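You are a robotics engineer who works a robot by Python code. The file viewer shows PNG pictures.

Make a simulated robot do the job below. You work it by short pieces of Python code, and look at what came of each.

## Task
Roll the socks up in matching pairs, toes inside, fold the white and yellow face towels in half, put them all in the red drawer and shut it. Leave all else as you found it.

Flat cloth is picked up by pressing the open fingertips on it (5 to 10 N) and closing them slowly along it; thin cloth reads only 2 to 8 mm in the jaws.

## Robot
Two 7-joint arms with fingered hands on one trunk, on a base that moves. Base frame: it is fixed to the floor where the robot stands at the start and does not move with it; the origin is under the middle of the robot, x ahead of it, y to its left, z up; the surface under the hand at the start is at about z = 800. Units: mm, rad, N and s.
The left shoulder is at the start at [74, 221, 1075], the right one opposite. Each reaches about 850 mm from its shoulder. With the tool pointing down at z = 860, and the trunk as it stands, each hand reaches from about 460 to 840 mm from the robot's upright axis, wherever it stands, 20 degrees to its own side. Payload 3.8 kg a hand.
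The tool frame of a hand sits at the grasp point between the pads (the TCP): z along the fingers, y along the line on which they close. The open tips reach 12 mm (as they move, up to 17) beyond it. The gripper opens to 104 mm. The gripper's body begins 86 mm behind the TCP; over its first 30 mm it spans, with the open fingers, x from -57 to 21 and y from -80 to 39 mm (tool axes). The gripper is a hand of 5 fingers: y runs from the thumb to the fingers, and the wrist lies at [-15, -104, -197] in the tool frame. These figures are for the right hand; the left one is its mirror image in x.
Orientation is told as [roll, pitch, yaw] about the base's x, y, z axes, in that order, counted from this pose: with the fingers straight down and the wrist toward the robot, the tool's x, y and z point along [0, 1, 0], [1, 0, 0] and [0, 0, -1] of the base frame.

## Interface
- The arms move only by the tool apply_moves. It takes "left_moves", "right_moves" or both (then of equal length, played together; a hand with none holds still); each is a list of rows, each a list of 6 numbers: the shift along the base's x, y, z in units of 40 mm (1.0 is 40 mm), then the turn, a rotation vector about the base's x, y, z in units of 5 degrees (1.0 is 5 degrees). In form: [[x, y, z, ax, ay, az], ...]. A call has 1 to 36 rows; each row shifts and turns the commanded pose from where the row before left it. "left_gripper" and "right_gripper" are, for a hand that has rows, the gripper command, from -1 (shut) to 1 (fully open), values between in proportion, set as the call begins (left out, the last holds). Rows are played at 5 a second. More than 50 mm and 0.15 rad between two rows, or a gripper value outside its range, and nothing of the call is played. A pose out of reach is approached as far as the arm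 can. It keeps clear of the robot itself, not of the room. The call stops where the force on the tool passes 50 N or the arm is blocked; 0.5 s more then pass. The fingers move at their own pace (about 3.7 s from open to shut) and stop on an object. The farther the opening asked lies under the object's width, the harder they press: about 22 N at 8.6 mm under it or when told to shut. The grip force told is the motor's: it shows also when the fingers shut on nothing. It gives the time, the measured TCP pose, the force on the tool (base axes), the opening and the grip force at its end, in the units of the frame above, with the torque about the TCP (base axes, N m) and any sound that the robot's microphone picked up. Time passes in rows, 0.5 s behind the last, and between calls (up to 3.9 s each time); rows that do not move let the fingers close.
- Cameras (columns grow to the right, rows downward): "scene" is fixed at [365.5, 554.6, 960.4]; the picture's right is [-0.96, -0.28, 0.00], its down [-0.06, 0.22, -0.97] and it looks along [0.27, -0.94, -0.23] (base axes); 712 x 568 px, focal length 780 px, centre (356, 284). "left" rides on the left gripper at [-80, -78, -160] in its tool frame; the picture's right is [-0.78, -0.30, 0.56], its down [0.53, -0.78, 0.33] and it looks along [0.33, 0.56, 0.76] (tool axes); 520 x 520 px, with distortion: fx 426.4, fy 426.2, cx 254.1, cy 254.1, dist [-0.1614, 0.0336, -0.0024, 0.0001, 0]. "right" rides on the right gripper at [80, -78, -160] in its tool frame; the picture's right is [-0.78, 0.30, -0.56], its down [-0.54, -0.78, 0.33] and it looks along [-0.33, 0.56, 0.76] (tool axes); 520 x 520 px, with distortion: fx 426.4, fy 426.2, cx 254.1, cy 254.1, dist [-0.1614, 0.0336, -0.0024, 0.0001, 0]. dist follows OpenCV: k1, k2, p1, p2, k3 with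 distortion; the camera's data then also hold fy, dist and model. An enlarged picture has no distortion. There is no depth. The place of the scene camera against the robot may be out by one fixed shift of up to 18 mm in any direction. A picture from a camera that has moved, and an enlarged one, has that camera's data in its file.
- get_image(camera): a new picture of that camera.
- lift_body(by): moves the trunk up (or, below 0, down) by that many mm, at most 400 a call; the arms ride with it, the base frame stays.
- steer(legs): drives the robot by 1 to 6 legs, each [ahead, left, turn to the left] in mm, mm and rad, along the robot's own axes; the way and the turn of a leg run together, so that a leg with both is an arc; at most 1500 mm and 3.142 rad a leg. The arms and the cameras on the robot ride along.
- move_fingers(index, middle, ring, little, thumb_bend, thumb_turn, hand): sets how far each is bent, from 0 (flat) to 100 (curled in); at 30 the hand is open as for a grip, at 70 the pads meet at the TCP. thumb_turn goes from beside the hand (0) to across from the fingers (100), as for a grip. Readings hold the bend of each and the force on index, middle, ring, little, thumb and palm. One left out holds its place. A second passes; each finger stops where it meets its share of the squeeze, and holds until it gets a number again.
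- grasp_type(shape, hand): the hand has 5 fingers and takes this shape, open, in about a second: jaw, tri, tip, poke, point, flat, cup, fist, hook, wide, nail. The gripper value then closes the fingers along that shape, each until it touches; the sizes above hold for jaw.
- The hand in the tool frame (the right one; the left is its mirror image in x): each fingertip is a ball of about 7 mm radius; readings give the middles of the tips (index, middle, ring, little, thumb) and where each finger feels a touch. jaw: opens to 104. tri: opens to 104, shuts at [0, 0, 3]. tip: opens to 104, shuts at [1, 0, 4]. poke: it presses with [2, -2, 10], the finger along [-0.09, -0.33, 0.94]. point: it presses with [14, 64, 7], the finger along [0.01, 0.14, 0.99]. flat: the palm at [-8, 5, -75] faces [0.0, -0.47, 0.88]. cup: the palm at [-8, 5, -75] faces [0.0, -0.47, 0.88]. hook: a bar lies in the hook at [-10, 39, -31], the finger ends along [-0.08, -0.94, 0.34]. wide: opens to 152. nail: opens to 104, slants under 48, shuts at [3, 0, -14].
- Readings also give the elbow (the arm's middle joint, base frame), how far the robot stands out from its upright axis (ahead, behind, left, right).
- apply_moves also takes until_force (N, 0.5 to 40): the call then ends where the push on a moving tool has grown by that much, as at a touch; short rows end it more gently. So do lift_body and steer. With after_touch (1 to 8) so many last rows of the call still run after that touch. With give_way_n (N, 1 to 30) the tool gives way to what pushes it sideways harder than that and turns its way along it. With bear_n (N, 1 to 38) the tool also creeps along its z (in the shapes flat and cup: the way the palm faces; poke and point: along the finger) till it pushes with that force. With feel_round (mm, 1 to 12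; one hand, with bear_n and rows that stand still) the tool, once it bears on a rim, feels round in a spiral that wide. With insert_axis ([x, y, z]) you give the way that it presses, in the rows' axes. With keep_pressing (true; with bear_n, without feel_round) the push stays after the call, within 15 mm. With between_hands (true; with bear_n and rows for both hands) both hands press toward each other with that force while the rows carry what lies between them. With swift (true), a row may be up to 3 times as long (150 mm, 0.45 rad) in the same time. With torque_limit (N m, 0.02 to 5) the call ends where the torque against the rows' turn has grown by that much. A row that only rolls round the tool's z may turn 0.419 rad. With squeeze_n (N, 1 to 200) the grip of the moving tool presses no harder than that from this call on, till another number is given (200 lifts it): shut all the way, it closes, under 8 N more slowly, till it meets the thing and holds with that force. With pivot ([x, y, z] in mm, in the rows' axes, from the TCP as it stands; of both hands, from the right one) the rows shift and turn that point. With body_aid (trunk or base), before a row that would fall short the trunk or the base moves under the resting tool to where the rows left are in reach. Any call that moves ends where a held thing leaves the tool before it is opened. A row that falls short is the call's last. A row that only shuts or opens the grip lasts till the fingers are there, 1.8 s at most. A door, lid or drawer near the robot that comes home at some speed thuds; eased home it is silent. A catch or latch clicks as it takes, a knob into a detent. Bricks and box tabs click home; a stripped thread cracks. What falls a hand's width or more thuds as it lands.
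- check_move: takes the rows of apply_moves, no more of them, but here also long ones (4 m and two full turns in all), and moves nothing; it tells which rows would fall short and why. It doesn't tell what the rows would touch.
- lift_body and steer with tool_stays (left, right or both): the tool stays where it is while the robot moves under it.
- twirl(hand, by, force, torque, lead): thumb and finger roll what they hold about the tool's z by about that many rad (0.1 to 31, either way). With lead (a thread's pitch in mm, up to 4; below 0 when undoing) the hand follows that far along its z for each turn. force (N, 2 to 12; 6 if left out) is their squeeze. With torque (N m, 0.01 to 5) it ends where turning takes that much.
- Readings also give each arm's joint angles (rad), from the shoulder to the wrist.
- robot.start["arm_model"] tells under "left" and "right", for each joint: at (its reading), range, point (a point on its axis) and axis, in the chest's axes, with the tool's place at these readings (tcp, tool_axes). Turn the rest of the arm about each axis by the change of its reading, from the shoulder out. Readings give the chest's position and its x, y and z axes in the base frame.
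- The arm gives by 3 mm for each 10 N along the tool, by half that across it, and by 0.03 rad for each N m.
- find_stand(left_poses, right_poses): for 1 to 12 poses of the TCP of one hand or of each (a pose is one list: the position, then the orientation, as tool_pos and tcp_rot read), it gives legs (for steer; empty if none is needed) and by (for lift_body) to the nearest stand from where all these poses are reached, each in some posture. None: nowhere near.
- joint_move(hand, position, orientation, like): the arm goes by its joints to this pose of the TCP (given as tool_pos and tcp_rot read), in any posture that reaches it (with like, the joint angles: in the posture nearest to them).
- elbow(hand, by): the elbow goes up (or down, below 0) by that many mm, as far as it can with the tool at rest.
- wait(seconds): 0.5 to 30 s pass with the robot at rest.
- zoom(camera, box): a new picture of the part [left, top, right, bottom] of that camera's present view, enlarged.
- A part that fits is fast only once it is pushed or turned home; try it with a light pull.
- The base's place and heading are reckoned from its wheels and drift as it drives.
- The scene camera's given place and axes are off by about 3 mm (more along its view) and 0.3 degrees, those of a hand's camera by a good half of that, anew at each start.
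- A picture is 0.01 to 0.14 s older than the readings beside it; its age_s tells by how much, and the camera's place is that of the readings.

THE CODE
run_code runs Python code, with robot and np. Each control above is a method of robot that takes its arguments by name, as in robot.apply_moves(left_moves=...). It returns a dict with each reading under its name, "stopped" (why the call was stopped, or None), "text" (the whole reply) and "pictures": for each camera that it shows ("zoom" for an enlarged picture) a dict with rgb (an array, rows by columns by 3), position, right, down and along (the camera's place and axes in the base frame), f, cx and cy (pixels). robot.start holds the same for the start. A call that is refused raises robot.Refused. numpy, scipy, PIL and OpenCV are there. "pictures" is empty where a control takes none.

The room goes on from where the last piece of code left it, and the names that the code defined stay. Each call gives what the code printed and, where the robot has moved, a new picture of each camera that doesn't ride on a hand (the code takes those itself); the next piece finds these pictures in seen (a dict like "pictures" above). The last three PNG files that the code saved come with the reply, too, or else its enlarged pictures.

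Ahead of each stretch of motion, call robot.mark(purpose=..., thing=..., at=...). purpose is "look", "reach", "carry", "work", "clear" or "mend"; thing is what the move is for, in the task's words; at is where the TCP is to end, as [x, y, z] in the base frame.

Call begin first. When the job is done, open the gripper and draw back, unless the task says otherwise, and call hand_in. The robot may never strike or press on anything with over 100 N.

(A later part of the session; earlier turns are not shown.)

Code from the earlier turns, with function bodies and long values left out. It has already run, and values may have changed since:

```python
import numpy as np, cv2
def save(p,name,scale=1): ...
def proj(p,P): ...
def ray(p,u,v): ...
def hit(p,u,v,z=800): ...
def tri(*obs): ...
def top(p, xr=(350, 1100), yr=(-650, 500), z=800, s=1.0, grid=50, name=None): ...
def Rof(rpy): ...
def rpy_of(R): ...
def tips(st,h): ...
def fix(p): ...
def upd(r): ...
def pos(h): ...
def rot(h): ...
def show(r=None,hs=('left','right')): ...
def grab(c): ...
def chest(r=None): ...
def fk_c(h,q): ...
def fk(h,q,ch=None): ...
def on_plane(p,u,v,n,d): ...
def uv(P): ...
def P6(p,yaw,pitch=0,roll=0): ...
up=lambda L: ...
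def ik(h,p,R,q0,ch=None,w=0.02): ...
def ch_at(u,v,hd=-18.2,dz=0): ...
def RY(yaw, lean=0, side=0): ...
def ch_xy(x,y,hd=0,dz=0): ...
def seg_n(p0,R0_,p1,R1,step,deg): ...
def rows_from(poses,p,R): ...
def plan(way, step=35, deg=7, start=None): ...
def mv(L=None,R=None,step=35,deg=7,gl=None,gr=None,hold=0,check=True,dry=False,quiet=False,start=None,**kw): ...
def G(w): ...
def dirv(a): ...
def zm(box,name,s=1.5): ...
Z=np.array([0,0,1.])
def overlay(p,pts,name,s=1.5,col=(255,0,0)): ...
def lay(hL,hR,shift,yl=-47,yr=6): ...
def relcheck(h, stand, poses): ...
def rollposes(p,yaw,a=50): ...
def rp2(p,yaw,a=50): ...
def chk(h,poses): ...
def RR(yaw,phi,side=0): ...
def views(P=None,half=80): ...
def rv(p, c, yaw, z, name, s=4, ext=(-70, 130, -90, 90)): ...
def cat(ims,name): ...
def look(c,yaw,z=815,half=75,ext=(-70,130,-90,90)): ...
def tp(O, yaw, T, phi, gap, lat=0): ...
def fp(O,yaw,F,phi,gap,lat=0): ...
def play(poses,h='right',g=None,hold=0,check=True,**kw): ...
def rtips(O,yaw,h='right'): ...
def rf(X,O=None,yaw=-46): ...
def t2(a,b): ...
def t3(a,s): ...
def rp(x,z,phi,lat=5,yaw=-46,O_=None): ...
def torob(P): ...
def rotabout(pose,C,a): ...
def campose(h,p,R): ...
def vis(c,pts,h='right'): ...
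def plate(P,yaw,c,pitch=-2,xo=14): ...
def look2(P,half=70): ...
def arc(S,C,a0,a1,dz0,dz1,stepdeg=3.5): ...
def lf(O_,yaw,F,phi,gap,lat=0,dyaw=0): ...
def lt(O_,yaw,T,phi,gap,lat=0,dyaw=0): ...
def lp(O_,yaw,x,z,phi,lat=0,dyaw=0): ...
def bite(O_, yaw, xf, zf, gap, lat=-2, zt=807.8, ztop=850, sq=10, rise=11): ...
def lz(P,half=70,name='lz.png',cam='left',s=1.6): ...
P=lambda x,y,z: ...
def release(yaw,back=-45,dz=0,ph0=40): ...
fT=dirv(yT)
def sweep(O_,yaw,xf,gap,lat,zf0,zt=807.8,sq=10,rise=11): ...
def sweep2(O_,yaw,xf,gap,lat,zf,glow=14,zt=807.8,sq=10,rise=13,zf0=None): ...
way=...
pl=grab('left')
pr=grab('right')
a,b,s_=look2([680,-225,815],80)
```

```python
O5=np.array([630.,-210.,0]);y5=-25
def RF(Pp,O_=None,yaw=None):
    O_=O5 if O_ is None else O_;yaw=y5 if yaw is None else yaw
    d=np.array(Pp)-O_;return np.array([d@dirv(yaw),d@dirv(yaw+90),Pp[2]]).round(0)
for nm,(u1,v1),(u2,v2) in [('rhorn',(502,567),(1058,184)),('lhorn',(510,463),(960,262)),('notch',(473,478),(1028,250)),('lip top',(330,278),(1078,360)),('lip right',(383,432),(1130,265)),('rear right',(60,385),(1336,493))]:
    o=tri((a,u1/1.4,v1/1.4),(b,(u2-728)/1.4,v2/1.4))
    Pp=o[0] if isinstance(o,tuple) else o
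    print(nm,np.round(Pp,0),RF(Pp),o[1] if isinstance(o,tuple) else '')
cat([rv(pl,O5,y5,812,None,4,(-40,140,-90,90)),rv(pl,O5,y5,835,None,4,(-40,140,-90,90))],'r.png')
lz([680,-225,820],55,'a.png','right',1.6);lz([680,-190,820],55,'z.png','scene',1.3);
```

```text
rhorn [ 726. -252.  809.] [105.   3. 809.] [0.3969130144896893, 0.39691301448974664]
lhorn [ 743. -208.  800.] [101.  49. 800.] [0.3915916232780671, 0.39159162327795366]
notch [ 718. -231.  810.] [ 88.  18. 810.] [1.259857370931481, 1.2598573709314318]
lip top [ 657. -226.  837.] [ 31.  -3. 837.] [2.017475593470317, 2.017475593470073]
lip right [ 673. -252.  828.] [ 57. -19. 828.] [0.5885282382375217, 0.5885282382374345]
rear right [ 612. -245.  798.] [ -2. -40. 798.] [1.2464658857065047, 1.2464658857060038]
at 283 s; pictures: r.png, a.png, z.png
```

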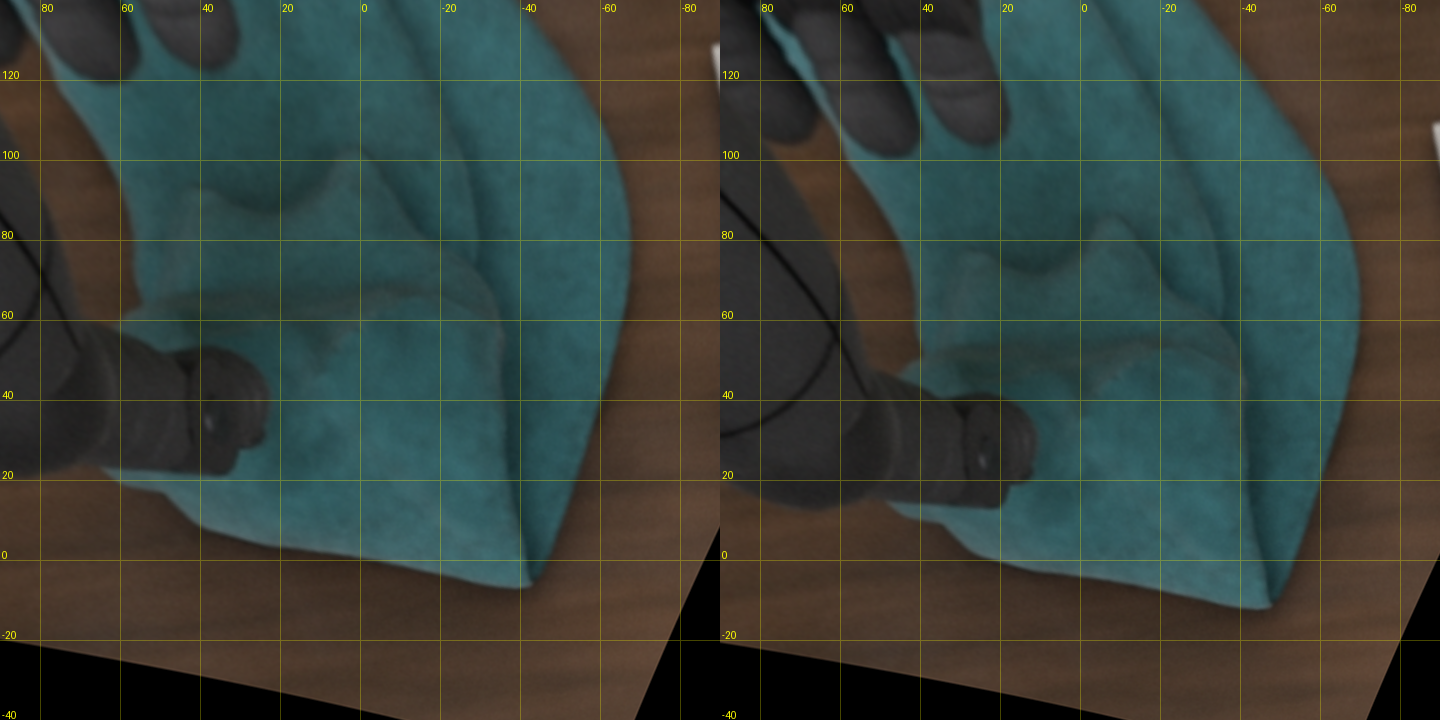

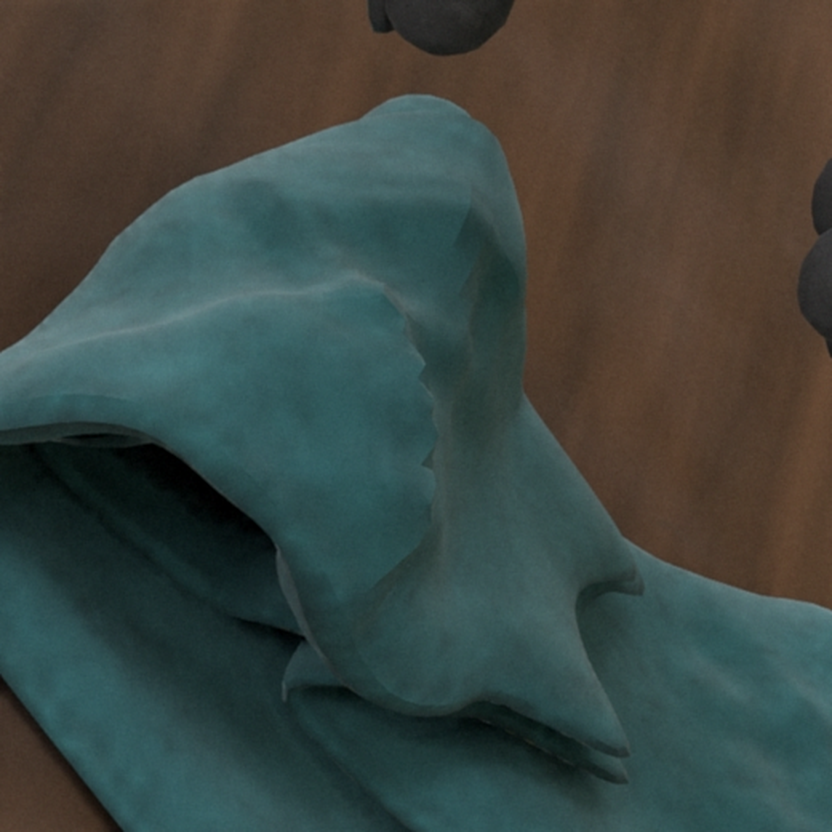

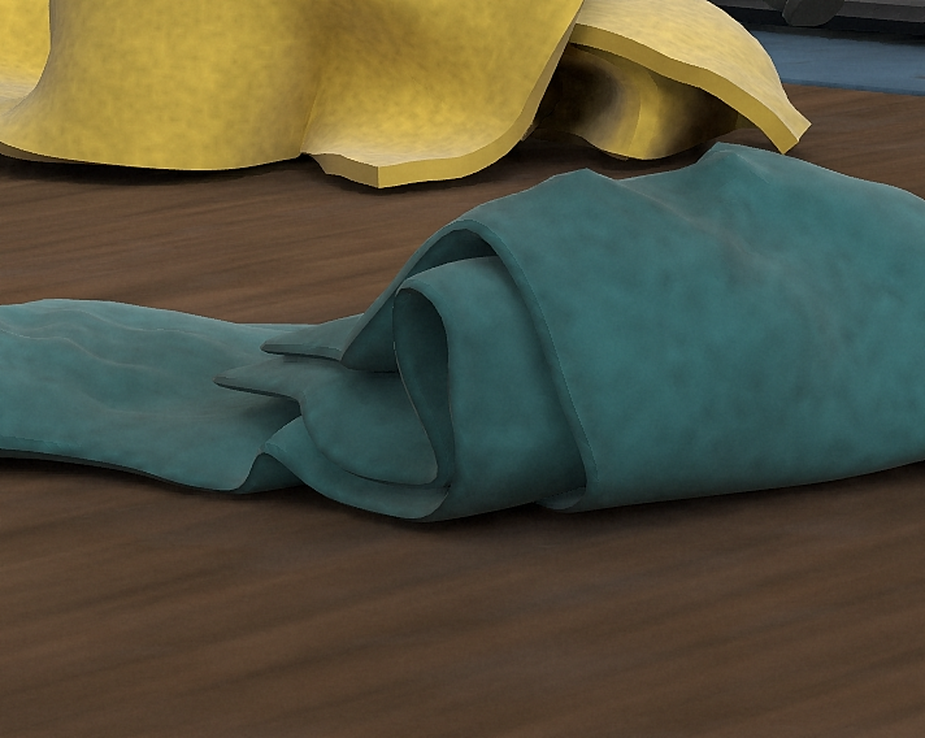

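```python
robot.mark(purpose='mend',thing='toes of the teal socks',at=list(lp(O5,y5,-10,864,33,8)[0]))
mv(L=[lp(O5,y5,33,862,-3,8),lp(O5,y5,32,826,0,8)],step=[9,8],deg=5,gl=G(56),quiet=True)
print(rtips(O5,y5,'left')[[0,1,4]])
ps=[lp(O5,y5,32+6*k/10,826+2*(k/10)**2,0.5*k,8) for k in range(1,11)]
play(ps,h='left',g=0,hold=2,squeeze_n=12)
print(rtips(O5,y5,'left')[[0,1,4]])
lz(pos('left'),60,'a.png','right',1.3)
mv(L=[lp(O5,y5,33,843,13,8),lp(O5,y5,15,859,23,8),lp(O5,y5,-8,863,33,8)],step=9,deg=5,hold=1)
a,b,s_=look2(pos('left')-Z*25,75)
```

```text
[[ 67.    1.6 821.9]
 [ 66.3  19.3 821.3]
 [ -4.7   8.3 821.9]]
t 288.2 stopped None
  left [668.0, -219.7, 828.4] [ -0.3   5.2 -25. ] F [0.0, -0.3, -0.1] w 0.0 gf 11.7 ff [0.1, 0.0, 0.0, 0.0, 0.1, 0.1] q [1.36, 0.63, -1.499, 1.894, 0.737, -1.312, 1.229]
[[4.360e+01 4.000e-01 8.232e+02]
 [4.100e+01 1.840e+01 8.227e+02]
 [2.390e+01 6.500e+00 8.258e+02]]
t 290.6 stopped None
  left [625.9, -199.9, 863.3] [  0.3  33.2 -24.8] F [0.2, 0.2, -0.3] w 0.0 gf 11.7 ff [0.0, 0.0, 0.1, 0.0, 0.0, 0.0] q [1.438, 0.524, -1.398, 1.681, 1.276, -1.595, 1.016]
at 291 s; pictures: scene, a.png, l.png, z.png
```

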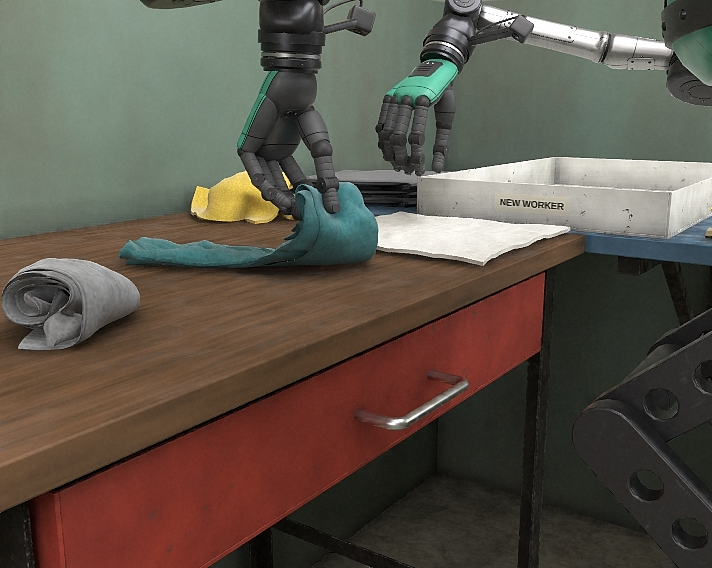

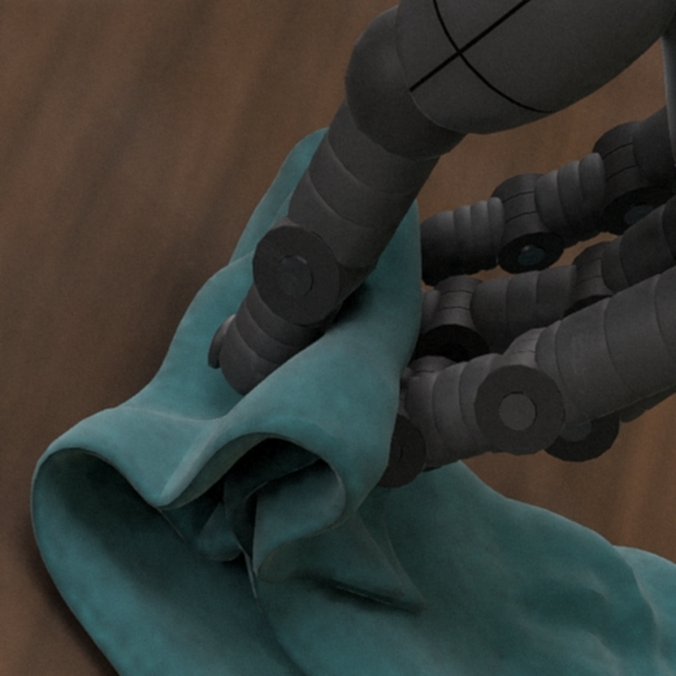

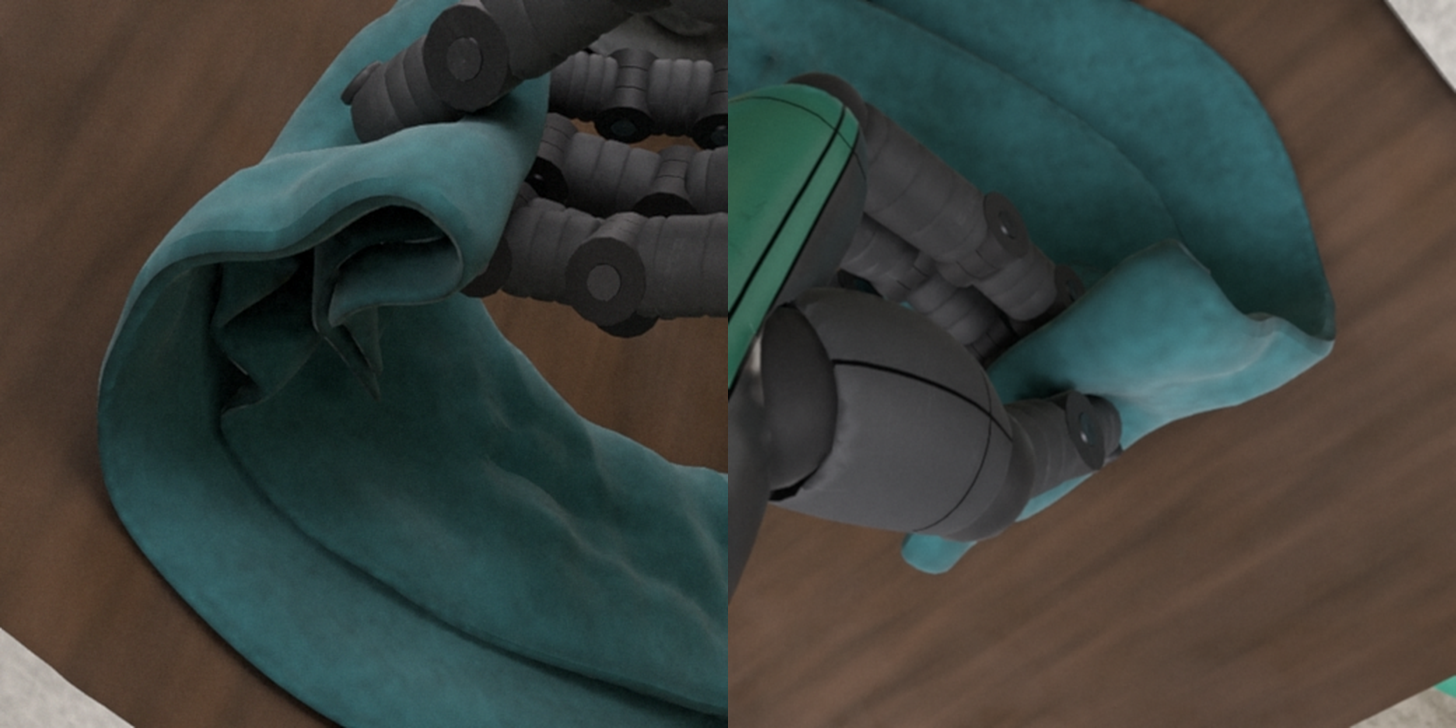

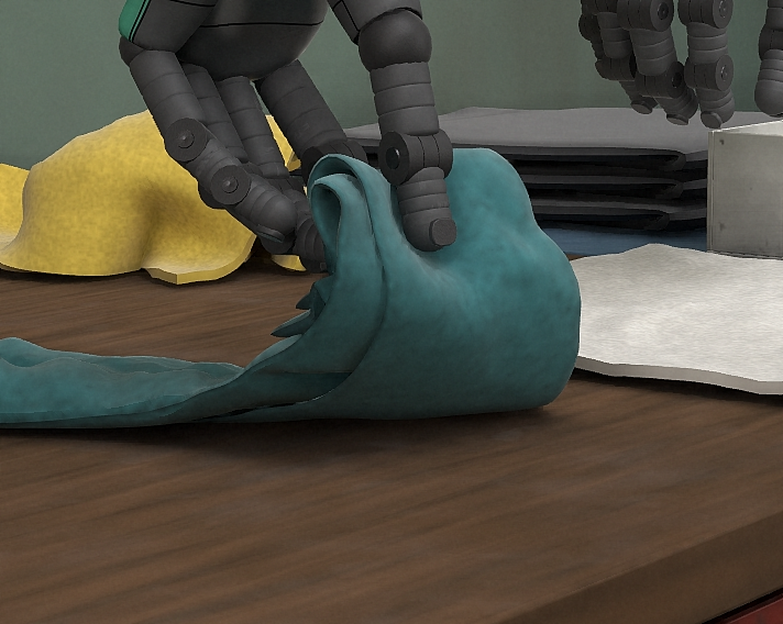

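```python
robot.mark(purpose='work',thing='teal socks',at=[686,-224,829])
way=[(P(630,-202,850),RY(-24,42)),(P(639,-207,840),RY(-22,46)),(P(655,-215,834),RY(-19,47)),(P(673,-222,830),RY(-16,47))]
mv(L=way,step=7,deg=5,hold=1)
a,b,s_=look2(pos('left')-Z*12,75)
pl=grab('left');pr=grab('right')
cat([top(pr,(560,940),(-360,-60),812,2.2,50),top(pl,(560,940),(-360,-60),812,2.2,50)],'t.png')
```

```text
t 293.5 stopped None
  left [673.1, -222.0, 829.8] [ -0.2  47.  -16.1] F [0.2, 0.5, -0.1] w 0.0 gf 11.6 ff [0.0, 0.0, 0.1, 0.0, 0.0, 0.0] q [1.415, 0.278, -1.379, 1.098, 1.396, -1.648, 0.845]
at 295 s; pictures: scene, l.png, z.png, t.png
```

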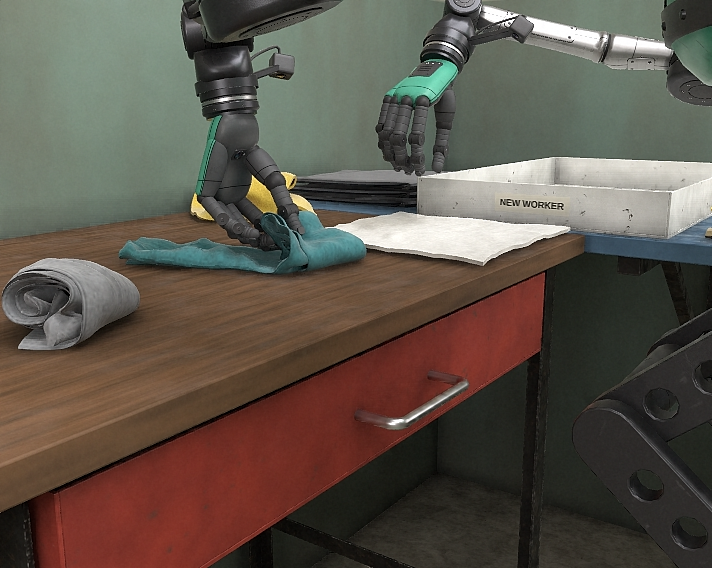

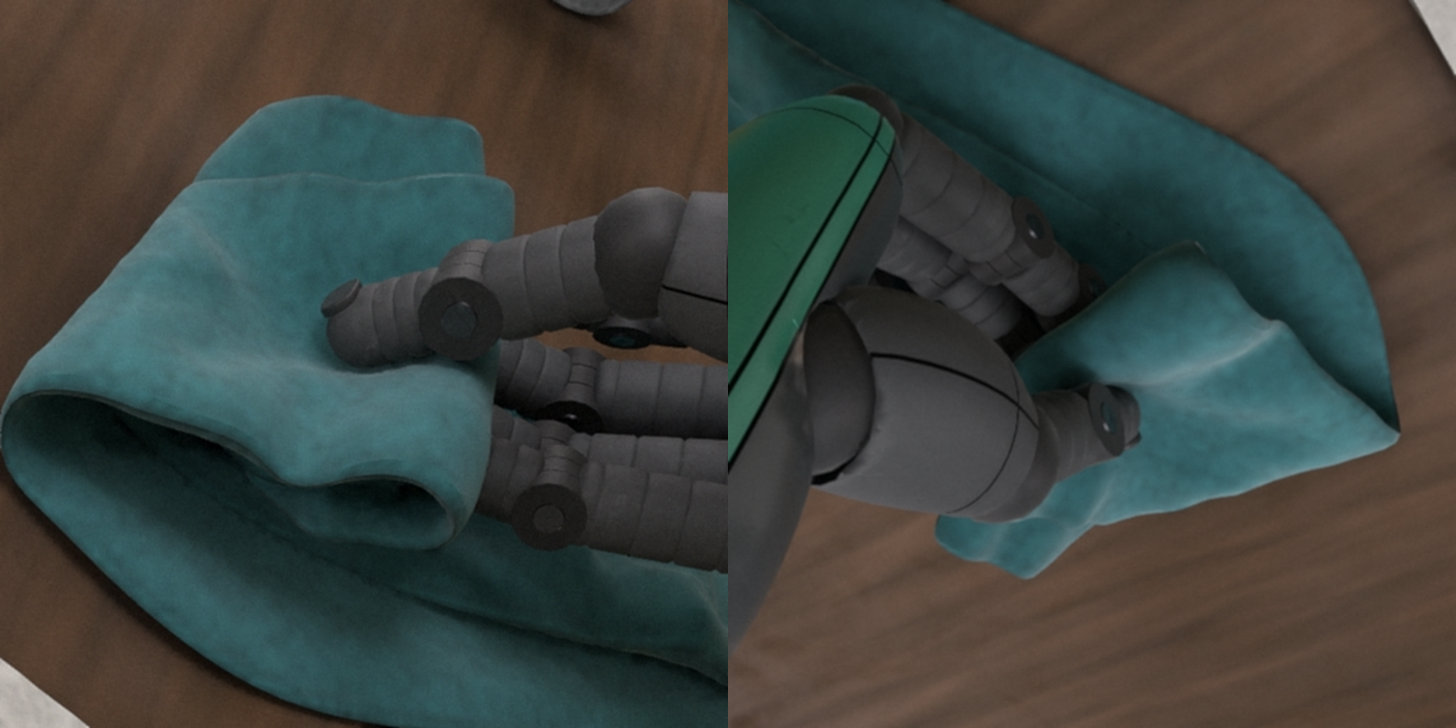

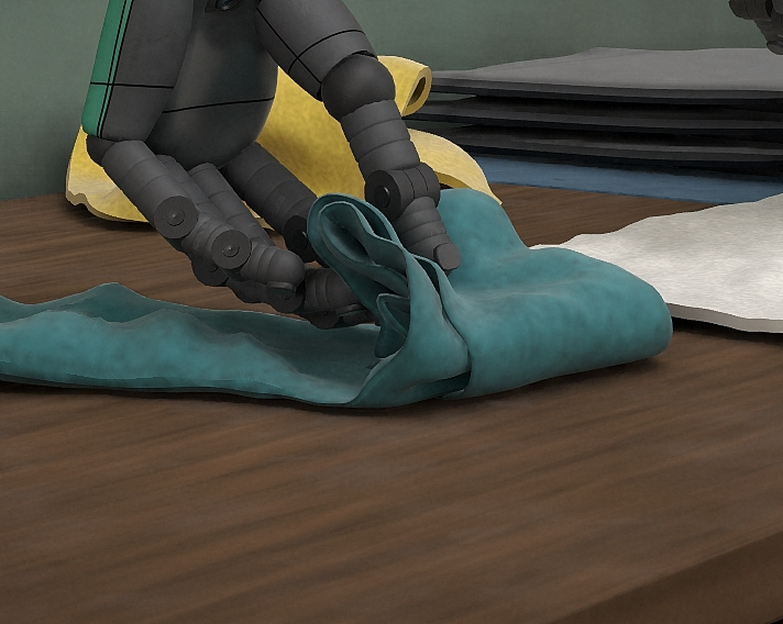

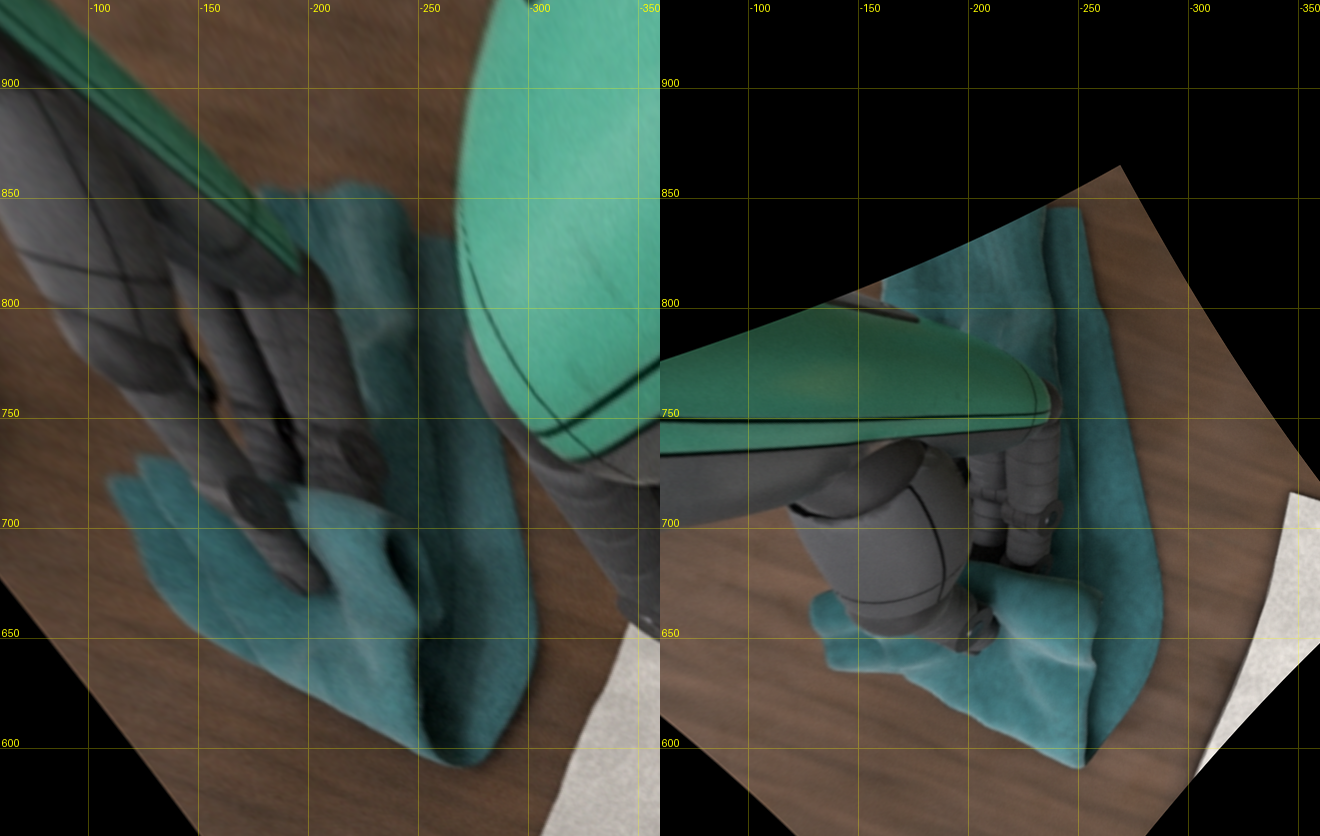

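```python
mv(L=[(P(693,-226,828),RY(-9,46))],step=6,hold=1)
lz(pos('left')-Z*10,60,'a.png','scene',1.2)
robot.mark(purpose='clear',thing='teal socks',at=[640,-216,885])
release(-9,back=-62,dz=-1.5,ph0=41)
pl=grab('left');pr=grab('right')
a,b,s_=look2([670,-220,815],80)
cat([top(pr,(560,940),(-360,-60),815,2.2,50),top(pl,(560,940),(-360,-60),815,2.2,50)],'t.png')
```

```text
t 297.4 stopped None
  left [693.4, -225.7, 827.9] [ 0.  45.8 -9.1] F [0.2, 0.1, -0.2] w 0.0 gf 11.9 ff [0.1, 0.0, 0.1, 0.0, 0.1, 0.0] q [1.419, 0.258, -1.363, 1.019, 1.381, -1.623, 0.902]
t 300.0 stopped None
  left [640.0, -215.8, 885.7] [  0. -10.  -9.] F [0.2, -0.2, 0.0] w 41.6 gf 0.1 ff [0.0, 0.0, 0.0, 0.0, 0.1, 0.0] q [1.501, 0.572, -1.627, 2.135, 0.515, -1.662, 1.721]
at 300 s; pictures: scene, l.png, z.png, t.png
```

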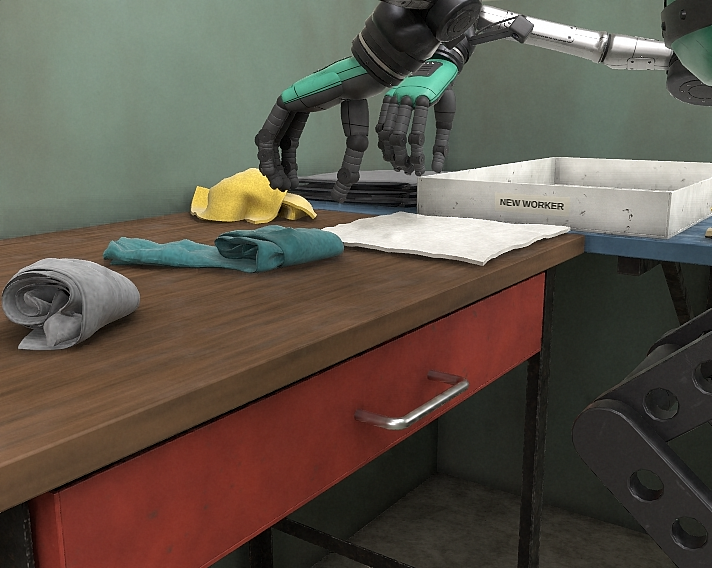

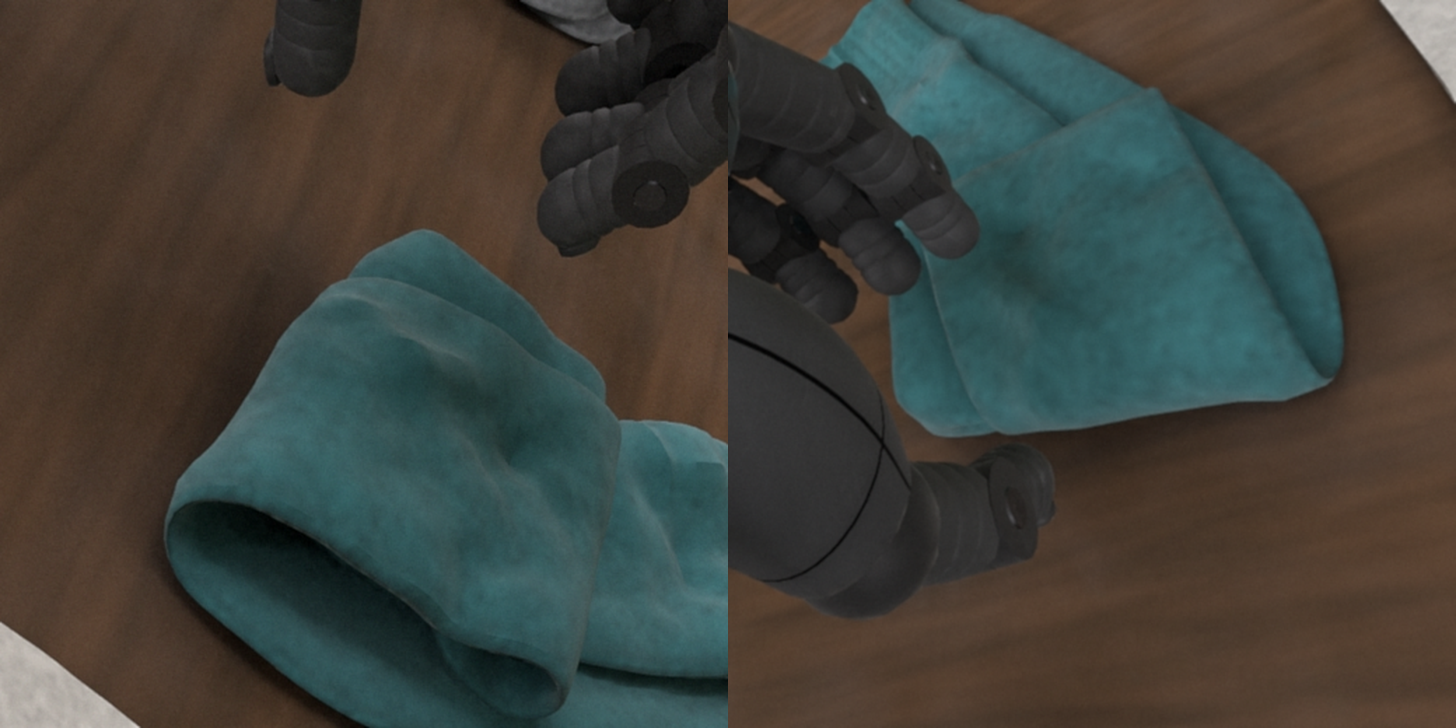

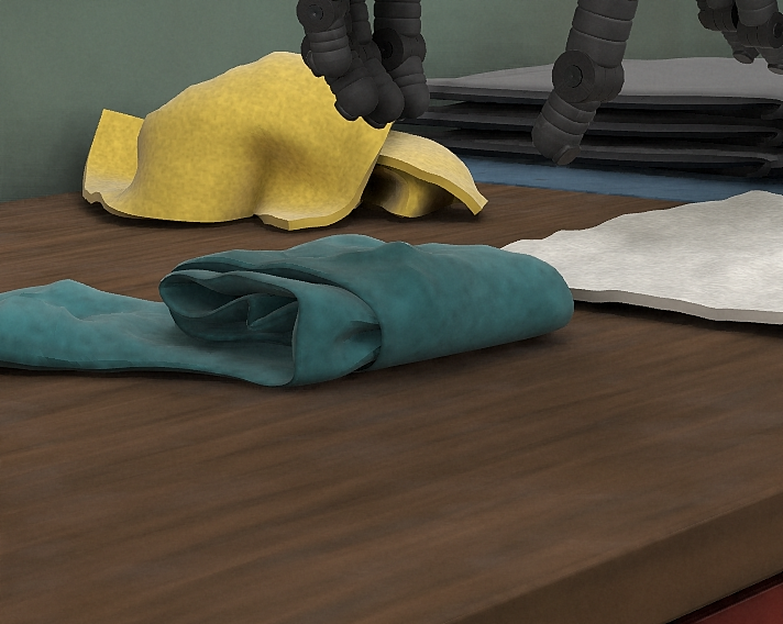

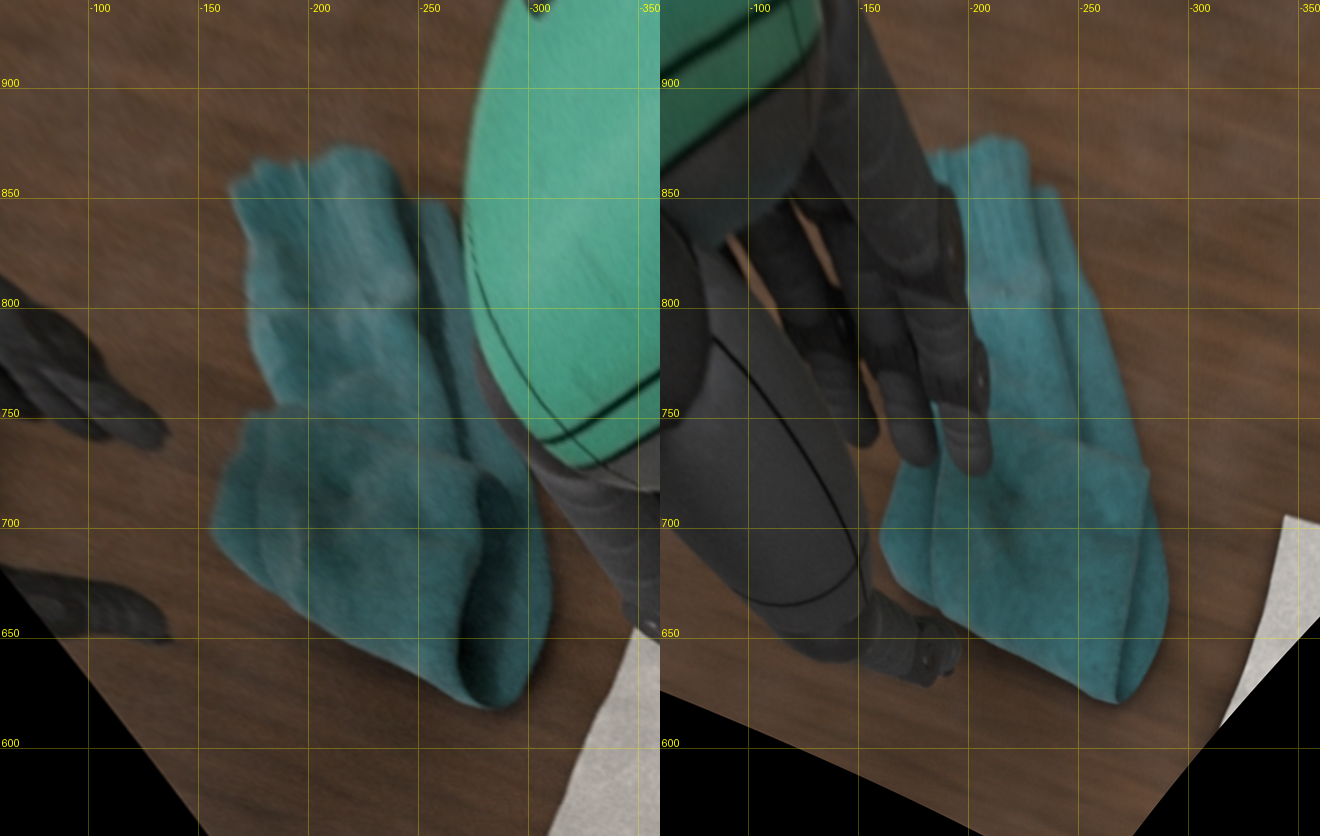

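```python
O6=np.array([643.,-223.,0]);y6=-24
def pin(O_,yaw,xf,zf,gap,lat,ztop,zt=808.2):
    ph=-np.degrees(np.arcsin((zf-zt+1.5)/(gap+15.4)))
    mv(L=[lf(O_,yaw,(xf-1,ztop),ph,gap,lat),lf(O_,yaw,(xf,zf),ph,gap,lat)],step=[10,6],deg=5,gl=G(gap))
    print(rtips(O_,yaw,'left')[[0,1,4]])
robot.mark(purpose='reach',thing='teal socks',at=list(lf(O6,y6,(39,816),-8,38,-3)[0]))
pin(O6,y6,39,816,38,-3,852)
lz(pos('left'),60,'a.png','right',1.3)
robot.mark(purpose='work',thing='teal socks',at=list(lf(O6,y6,(43,829),20,0,-3)[0]))
sweep2(O6,y6,39,38,-3,816,glow=18,rise=13)
a,b,s_=look2(pos('left')-Z*12,75)
```

```text
t 302.6 stopped None
  left [653.3, -231.4, 817.5] [  0.  -10.2 -24. ] F [0.1, 0.4, 2.4] w 37.0 gf 0.1 ff [0.0, 0.0, 0.0, 0.0, 0.0, 0.1] q [1.422, 0.627, -1.735, 2.035, 0.358, -1.297, 1.573]
[[ 39.6  -9.8 818.5]
 [ 38.7   7.6 817.8]
 [-13.1  -3.8 809.4]]
t 305.5 stopped None
  left [676.2, -240.8, 834.0] [ -0.3  20.2 -24.1] F [0.1, -0.2, -0.3] w 0.0 gf 9.7 ff [0.0, 0.1, 0.0, 0.0, 0.1, 0.1] q [1.515, 0.461, -1.567, 1.583, 1.133, -1.337, 1.077]
[[ 39.3 -11.5 828.3]
 [ 40.7   8.6 827.8]
 [ 25.   -4.1 834.3]]
at 306 s; pictures: scene, a.png, l.png, z.png
```

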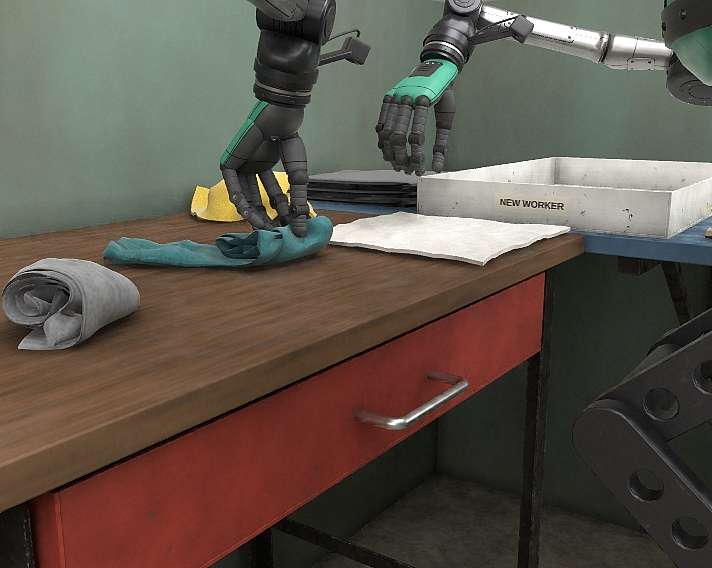

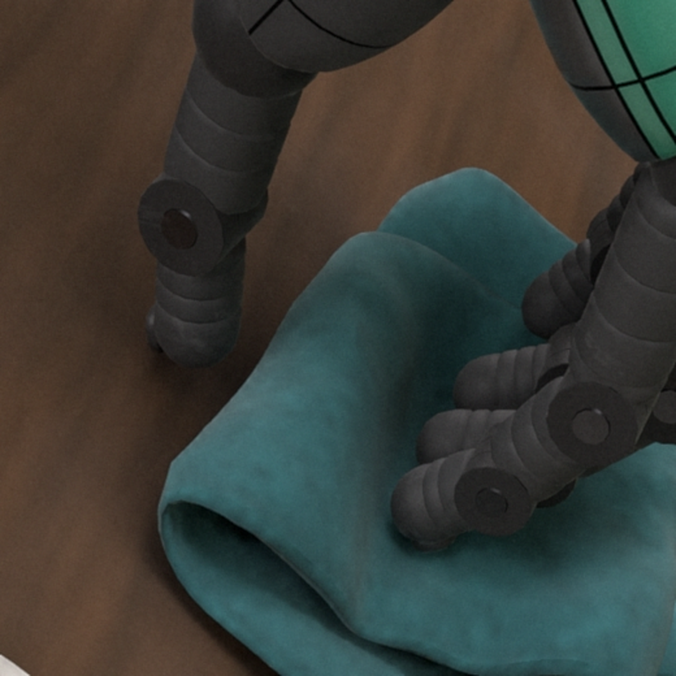

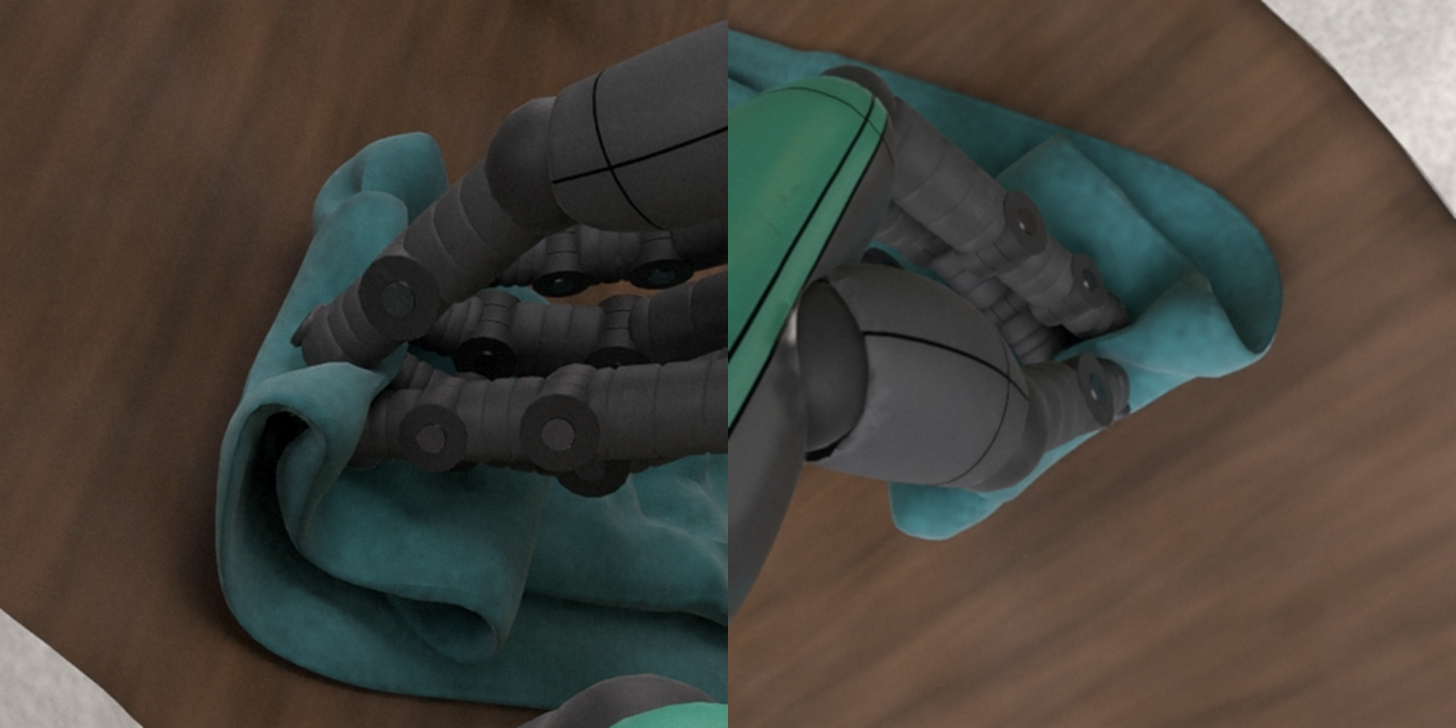

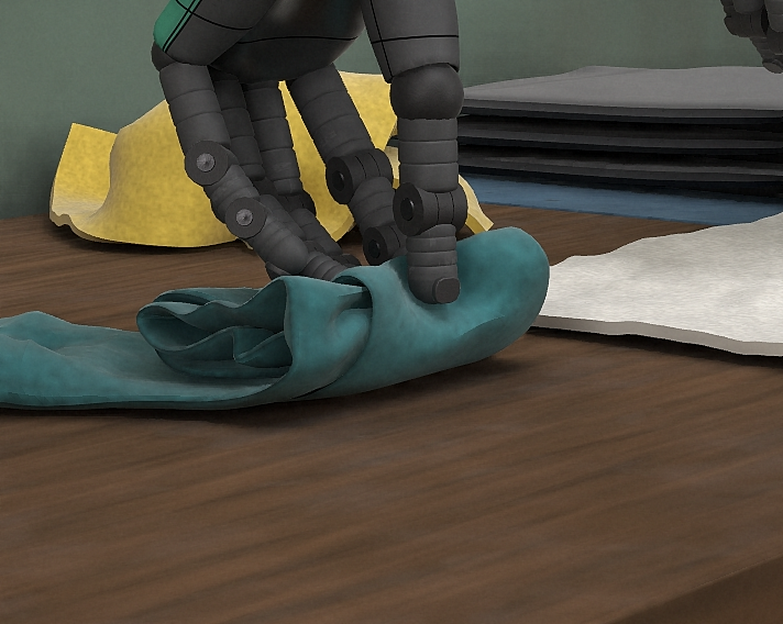

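```python
robot.mark(purpose='work',thing='teal socks',at=[612,-165,833])
mv(L=[(P(645,-195,833),RY(-25,19)),(P(612,-165,833),RY(-26,19))],step=13,hold=1)
pl=grab('left');pr=grab('right')
a,b,s_=look2(pos('left')+np.array([40,0,-15]),90)
cat([top(pr,(540,880),(-300,-20),810,2.4,50),top(pl,(540,880),(-300,-20),810,2.4,50)],'t.png')
```

```text
t 308.6 stopped None
  left [612.2, -165.2, 833.3] [  0.3  18.9 -25.7] F [0.3, -0.2, -0.1] w 0.0 gf 10.2 ff [0.0, 0.0, 0.0, 0.0, 0.0, 0.0] q [1.492, 0.747, -1.606, 2.025, 1.044, -1.361, 1.208]
at 309 s; pictures: scene, l.png, z.png, t.png
```

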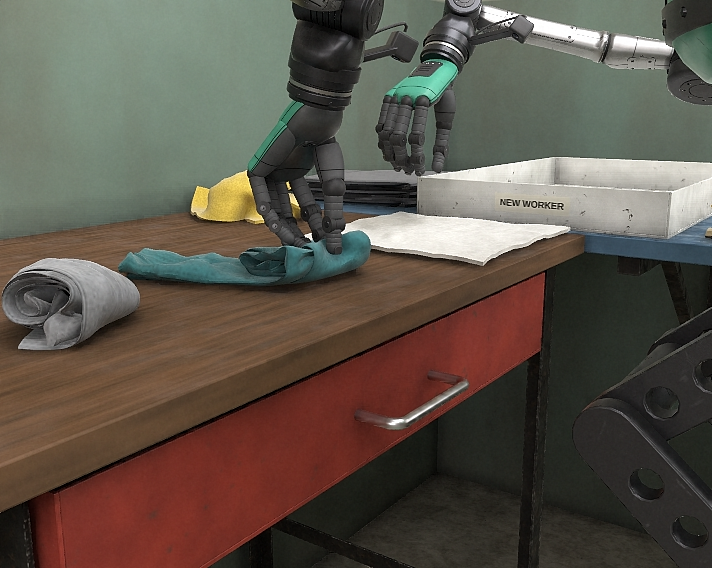

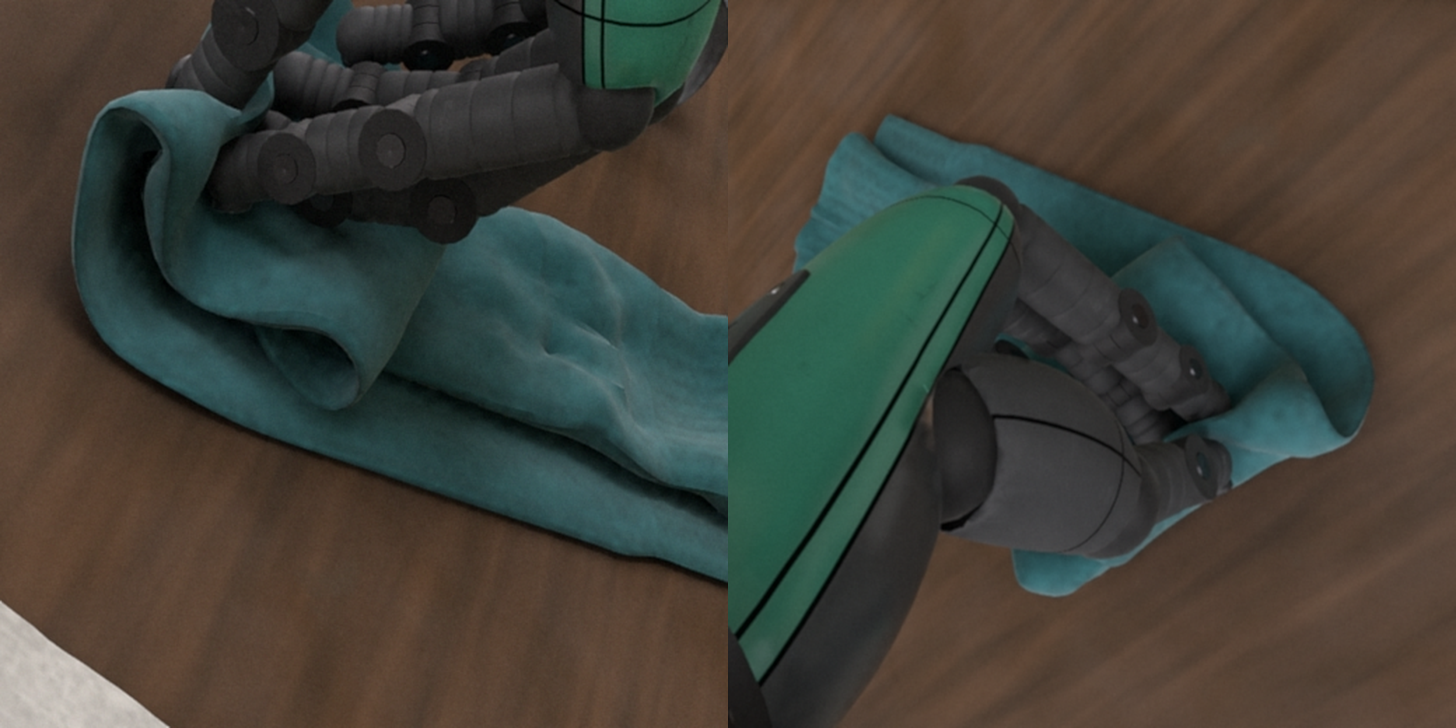

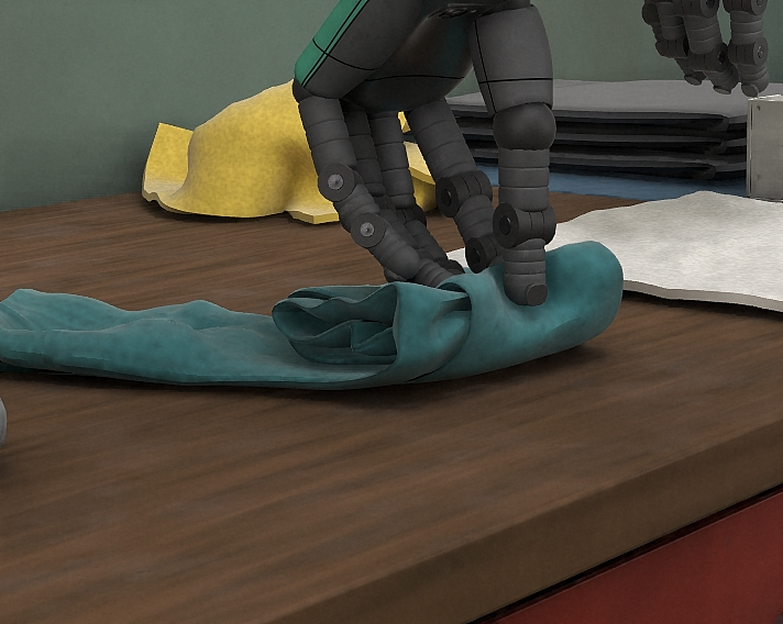

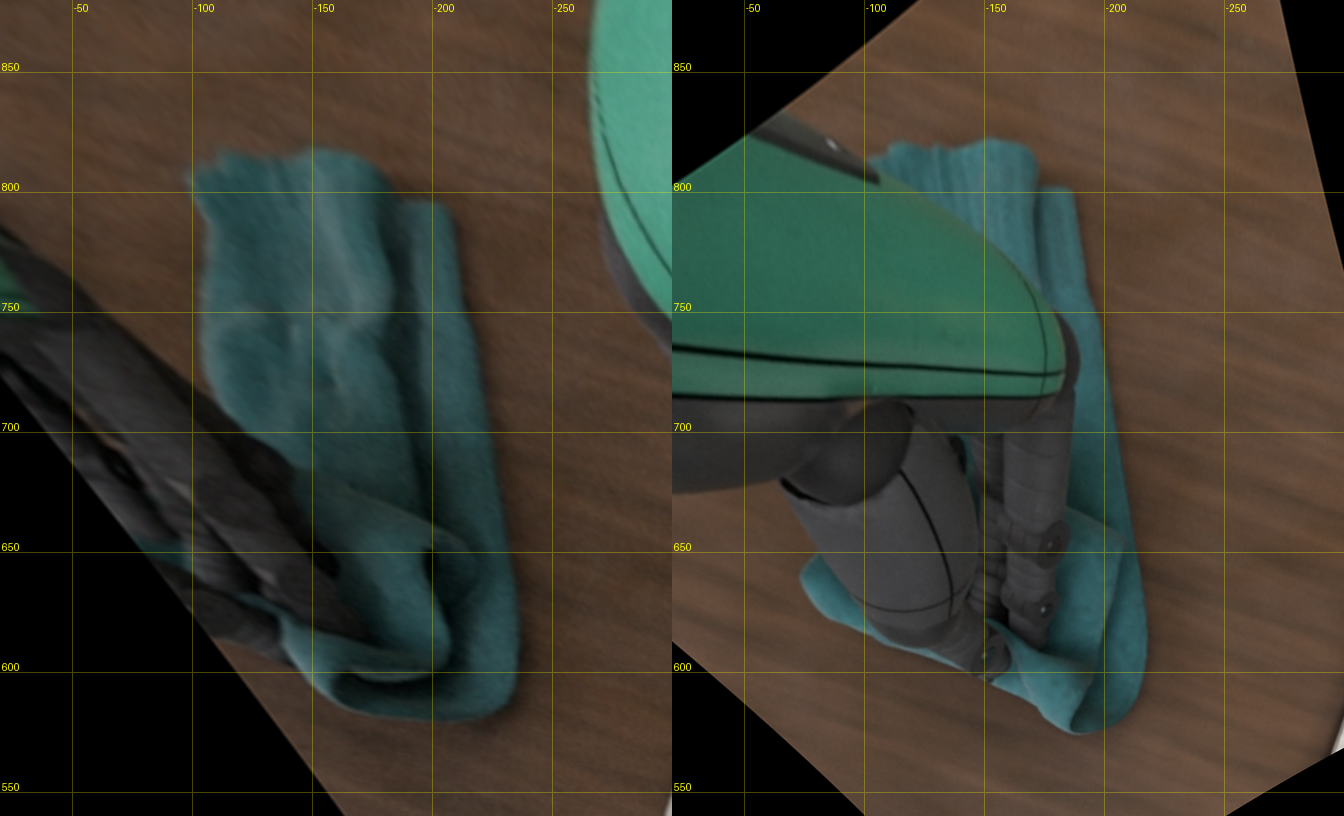

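```python
robot.mark(purpose='work',thing='teal socks',at=[724,-166,831])
way=[(P(618,-166,846),RY(-23,24)),(P(636,-168,857),RY(-18,30)),(P(660,-169,861),RY(-12,35)),(P(686,-168,854),RY(-6,40)),(P(708,-167,841),RY(-1,44)),(P(724,-166,831),RY(3,46))]
mv(L=way,step=10,deg=5,hold=1)
pl=grab('left');pr=grab('right')
a,b,s_=look2(pos('left')+np.array([-10,0,-15]),85)
cat([top(pr,(540,880),(-300,-20),812,2.4,50),top(pl,(540,880),(-300,-20),812,2.4,50)],'t.png')
```

```text
t 312.5 stopped None
  left [724.1, -165.8, 830.7] [-0.1 46.   2.8] F [0.3, -0.4, 0.8] w 0.0 gf 10.1 ff [0.1, 0.0, 0.0, 0.0, 0.1, 0.0] q [1.494, 0.461, -1.503, 1.114, 1.541, -1.536, 1.019]
at 313 s; pictures: scene, l.png, z.png, t.png
```

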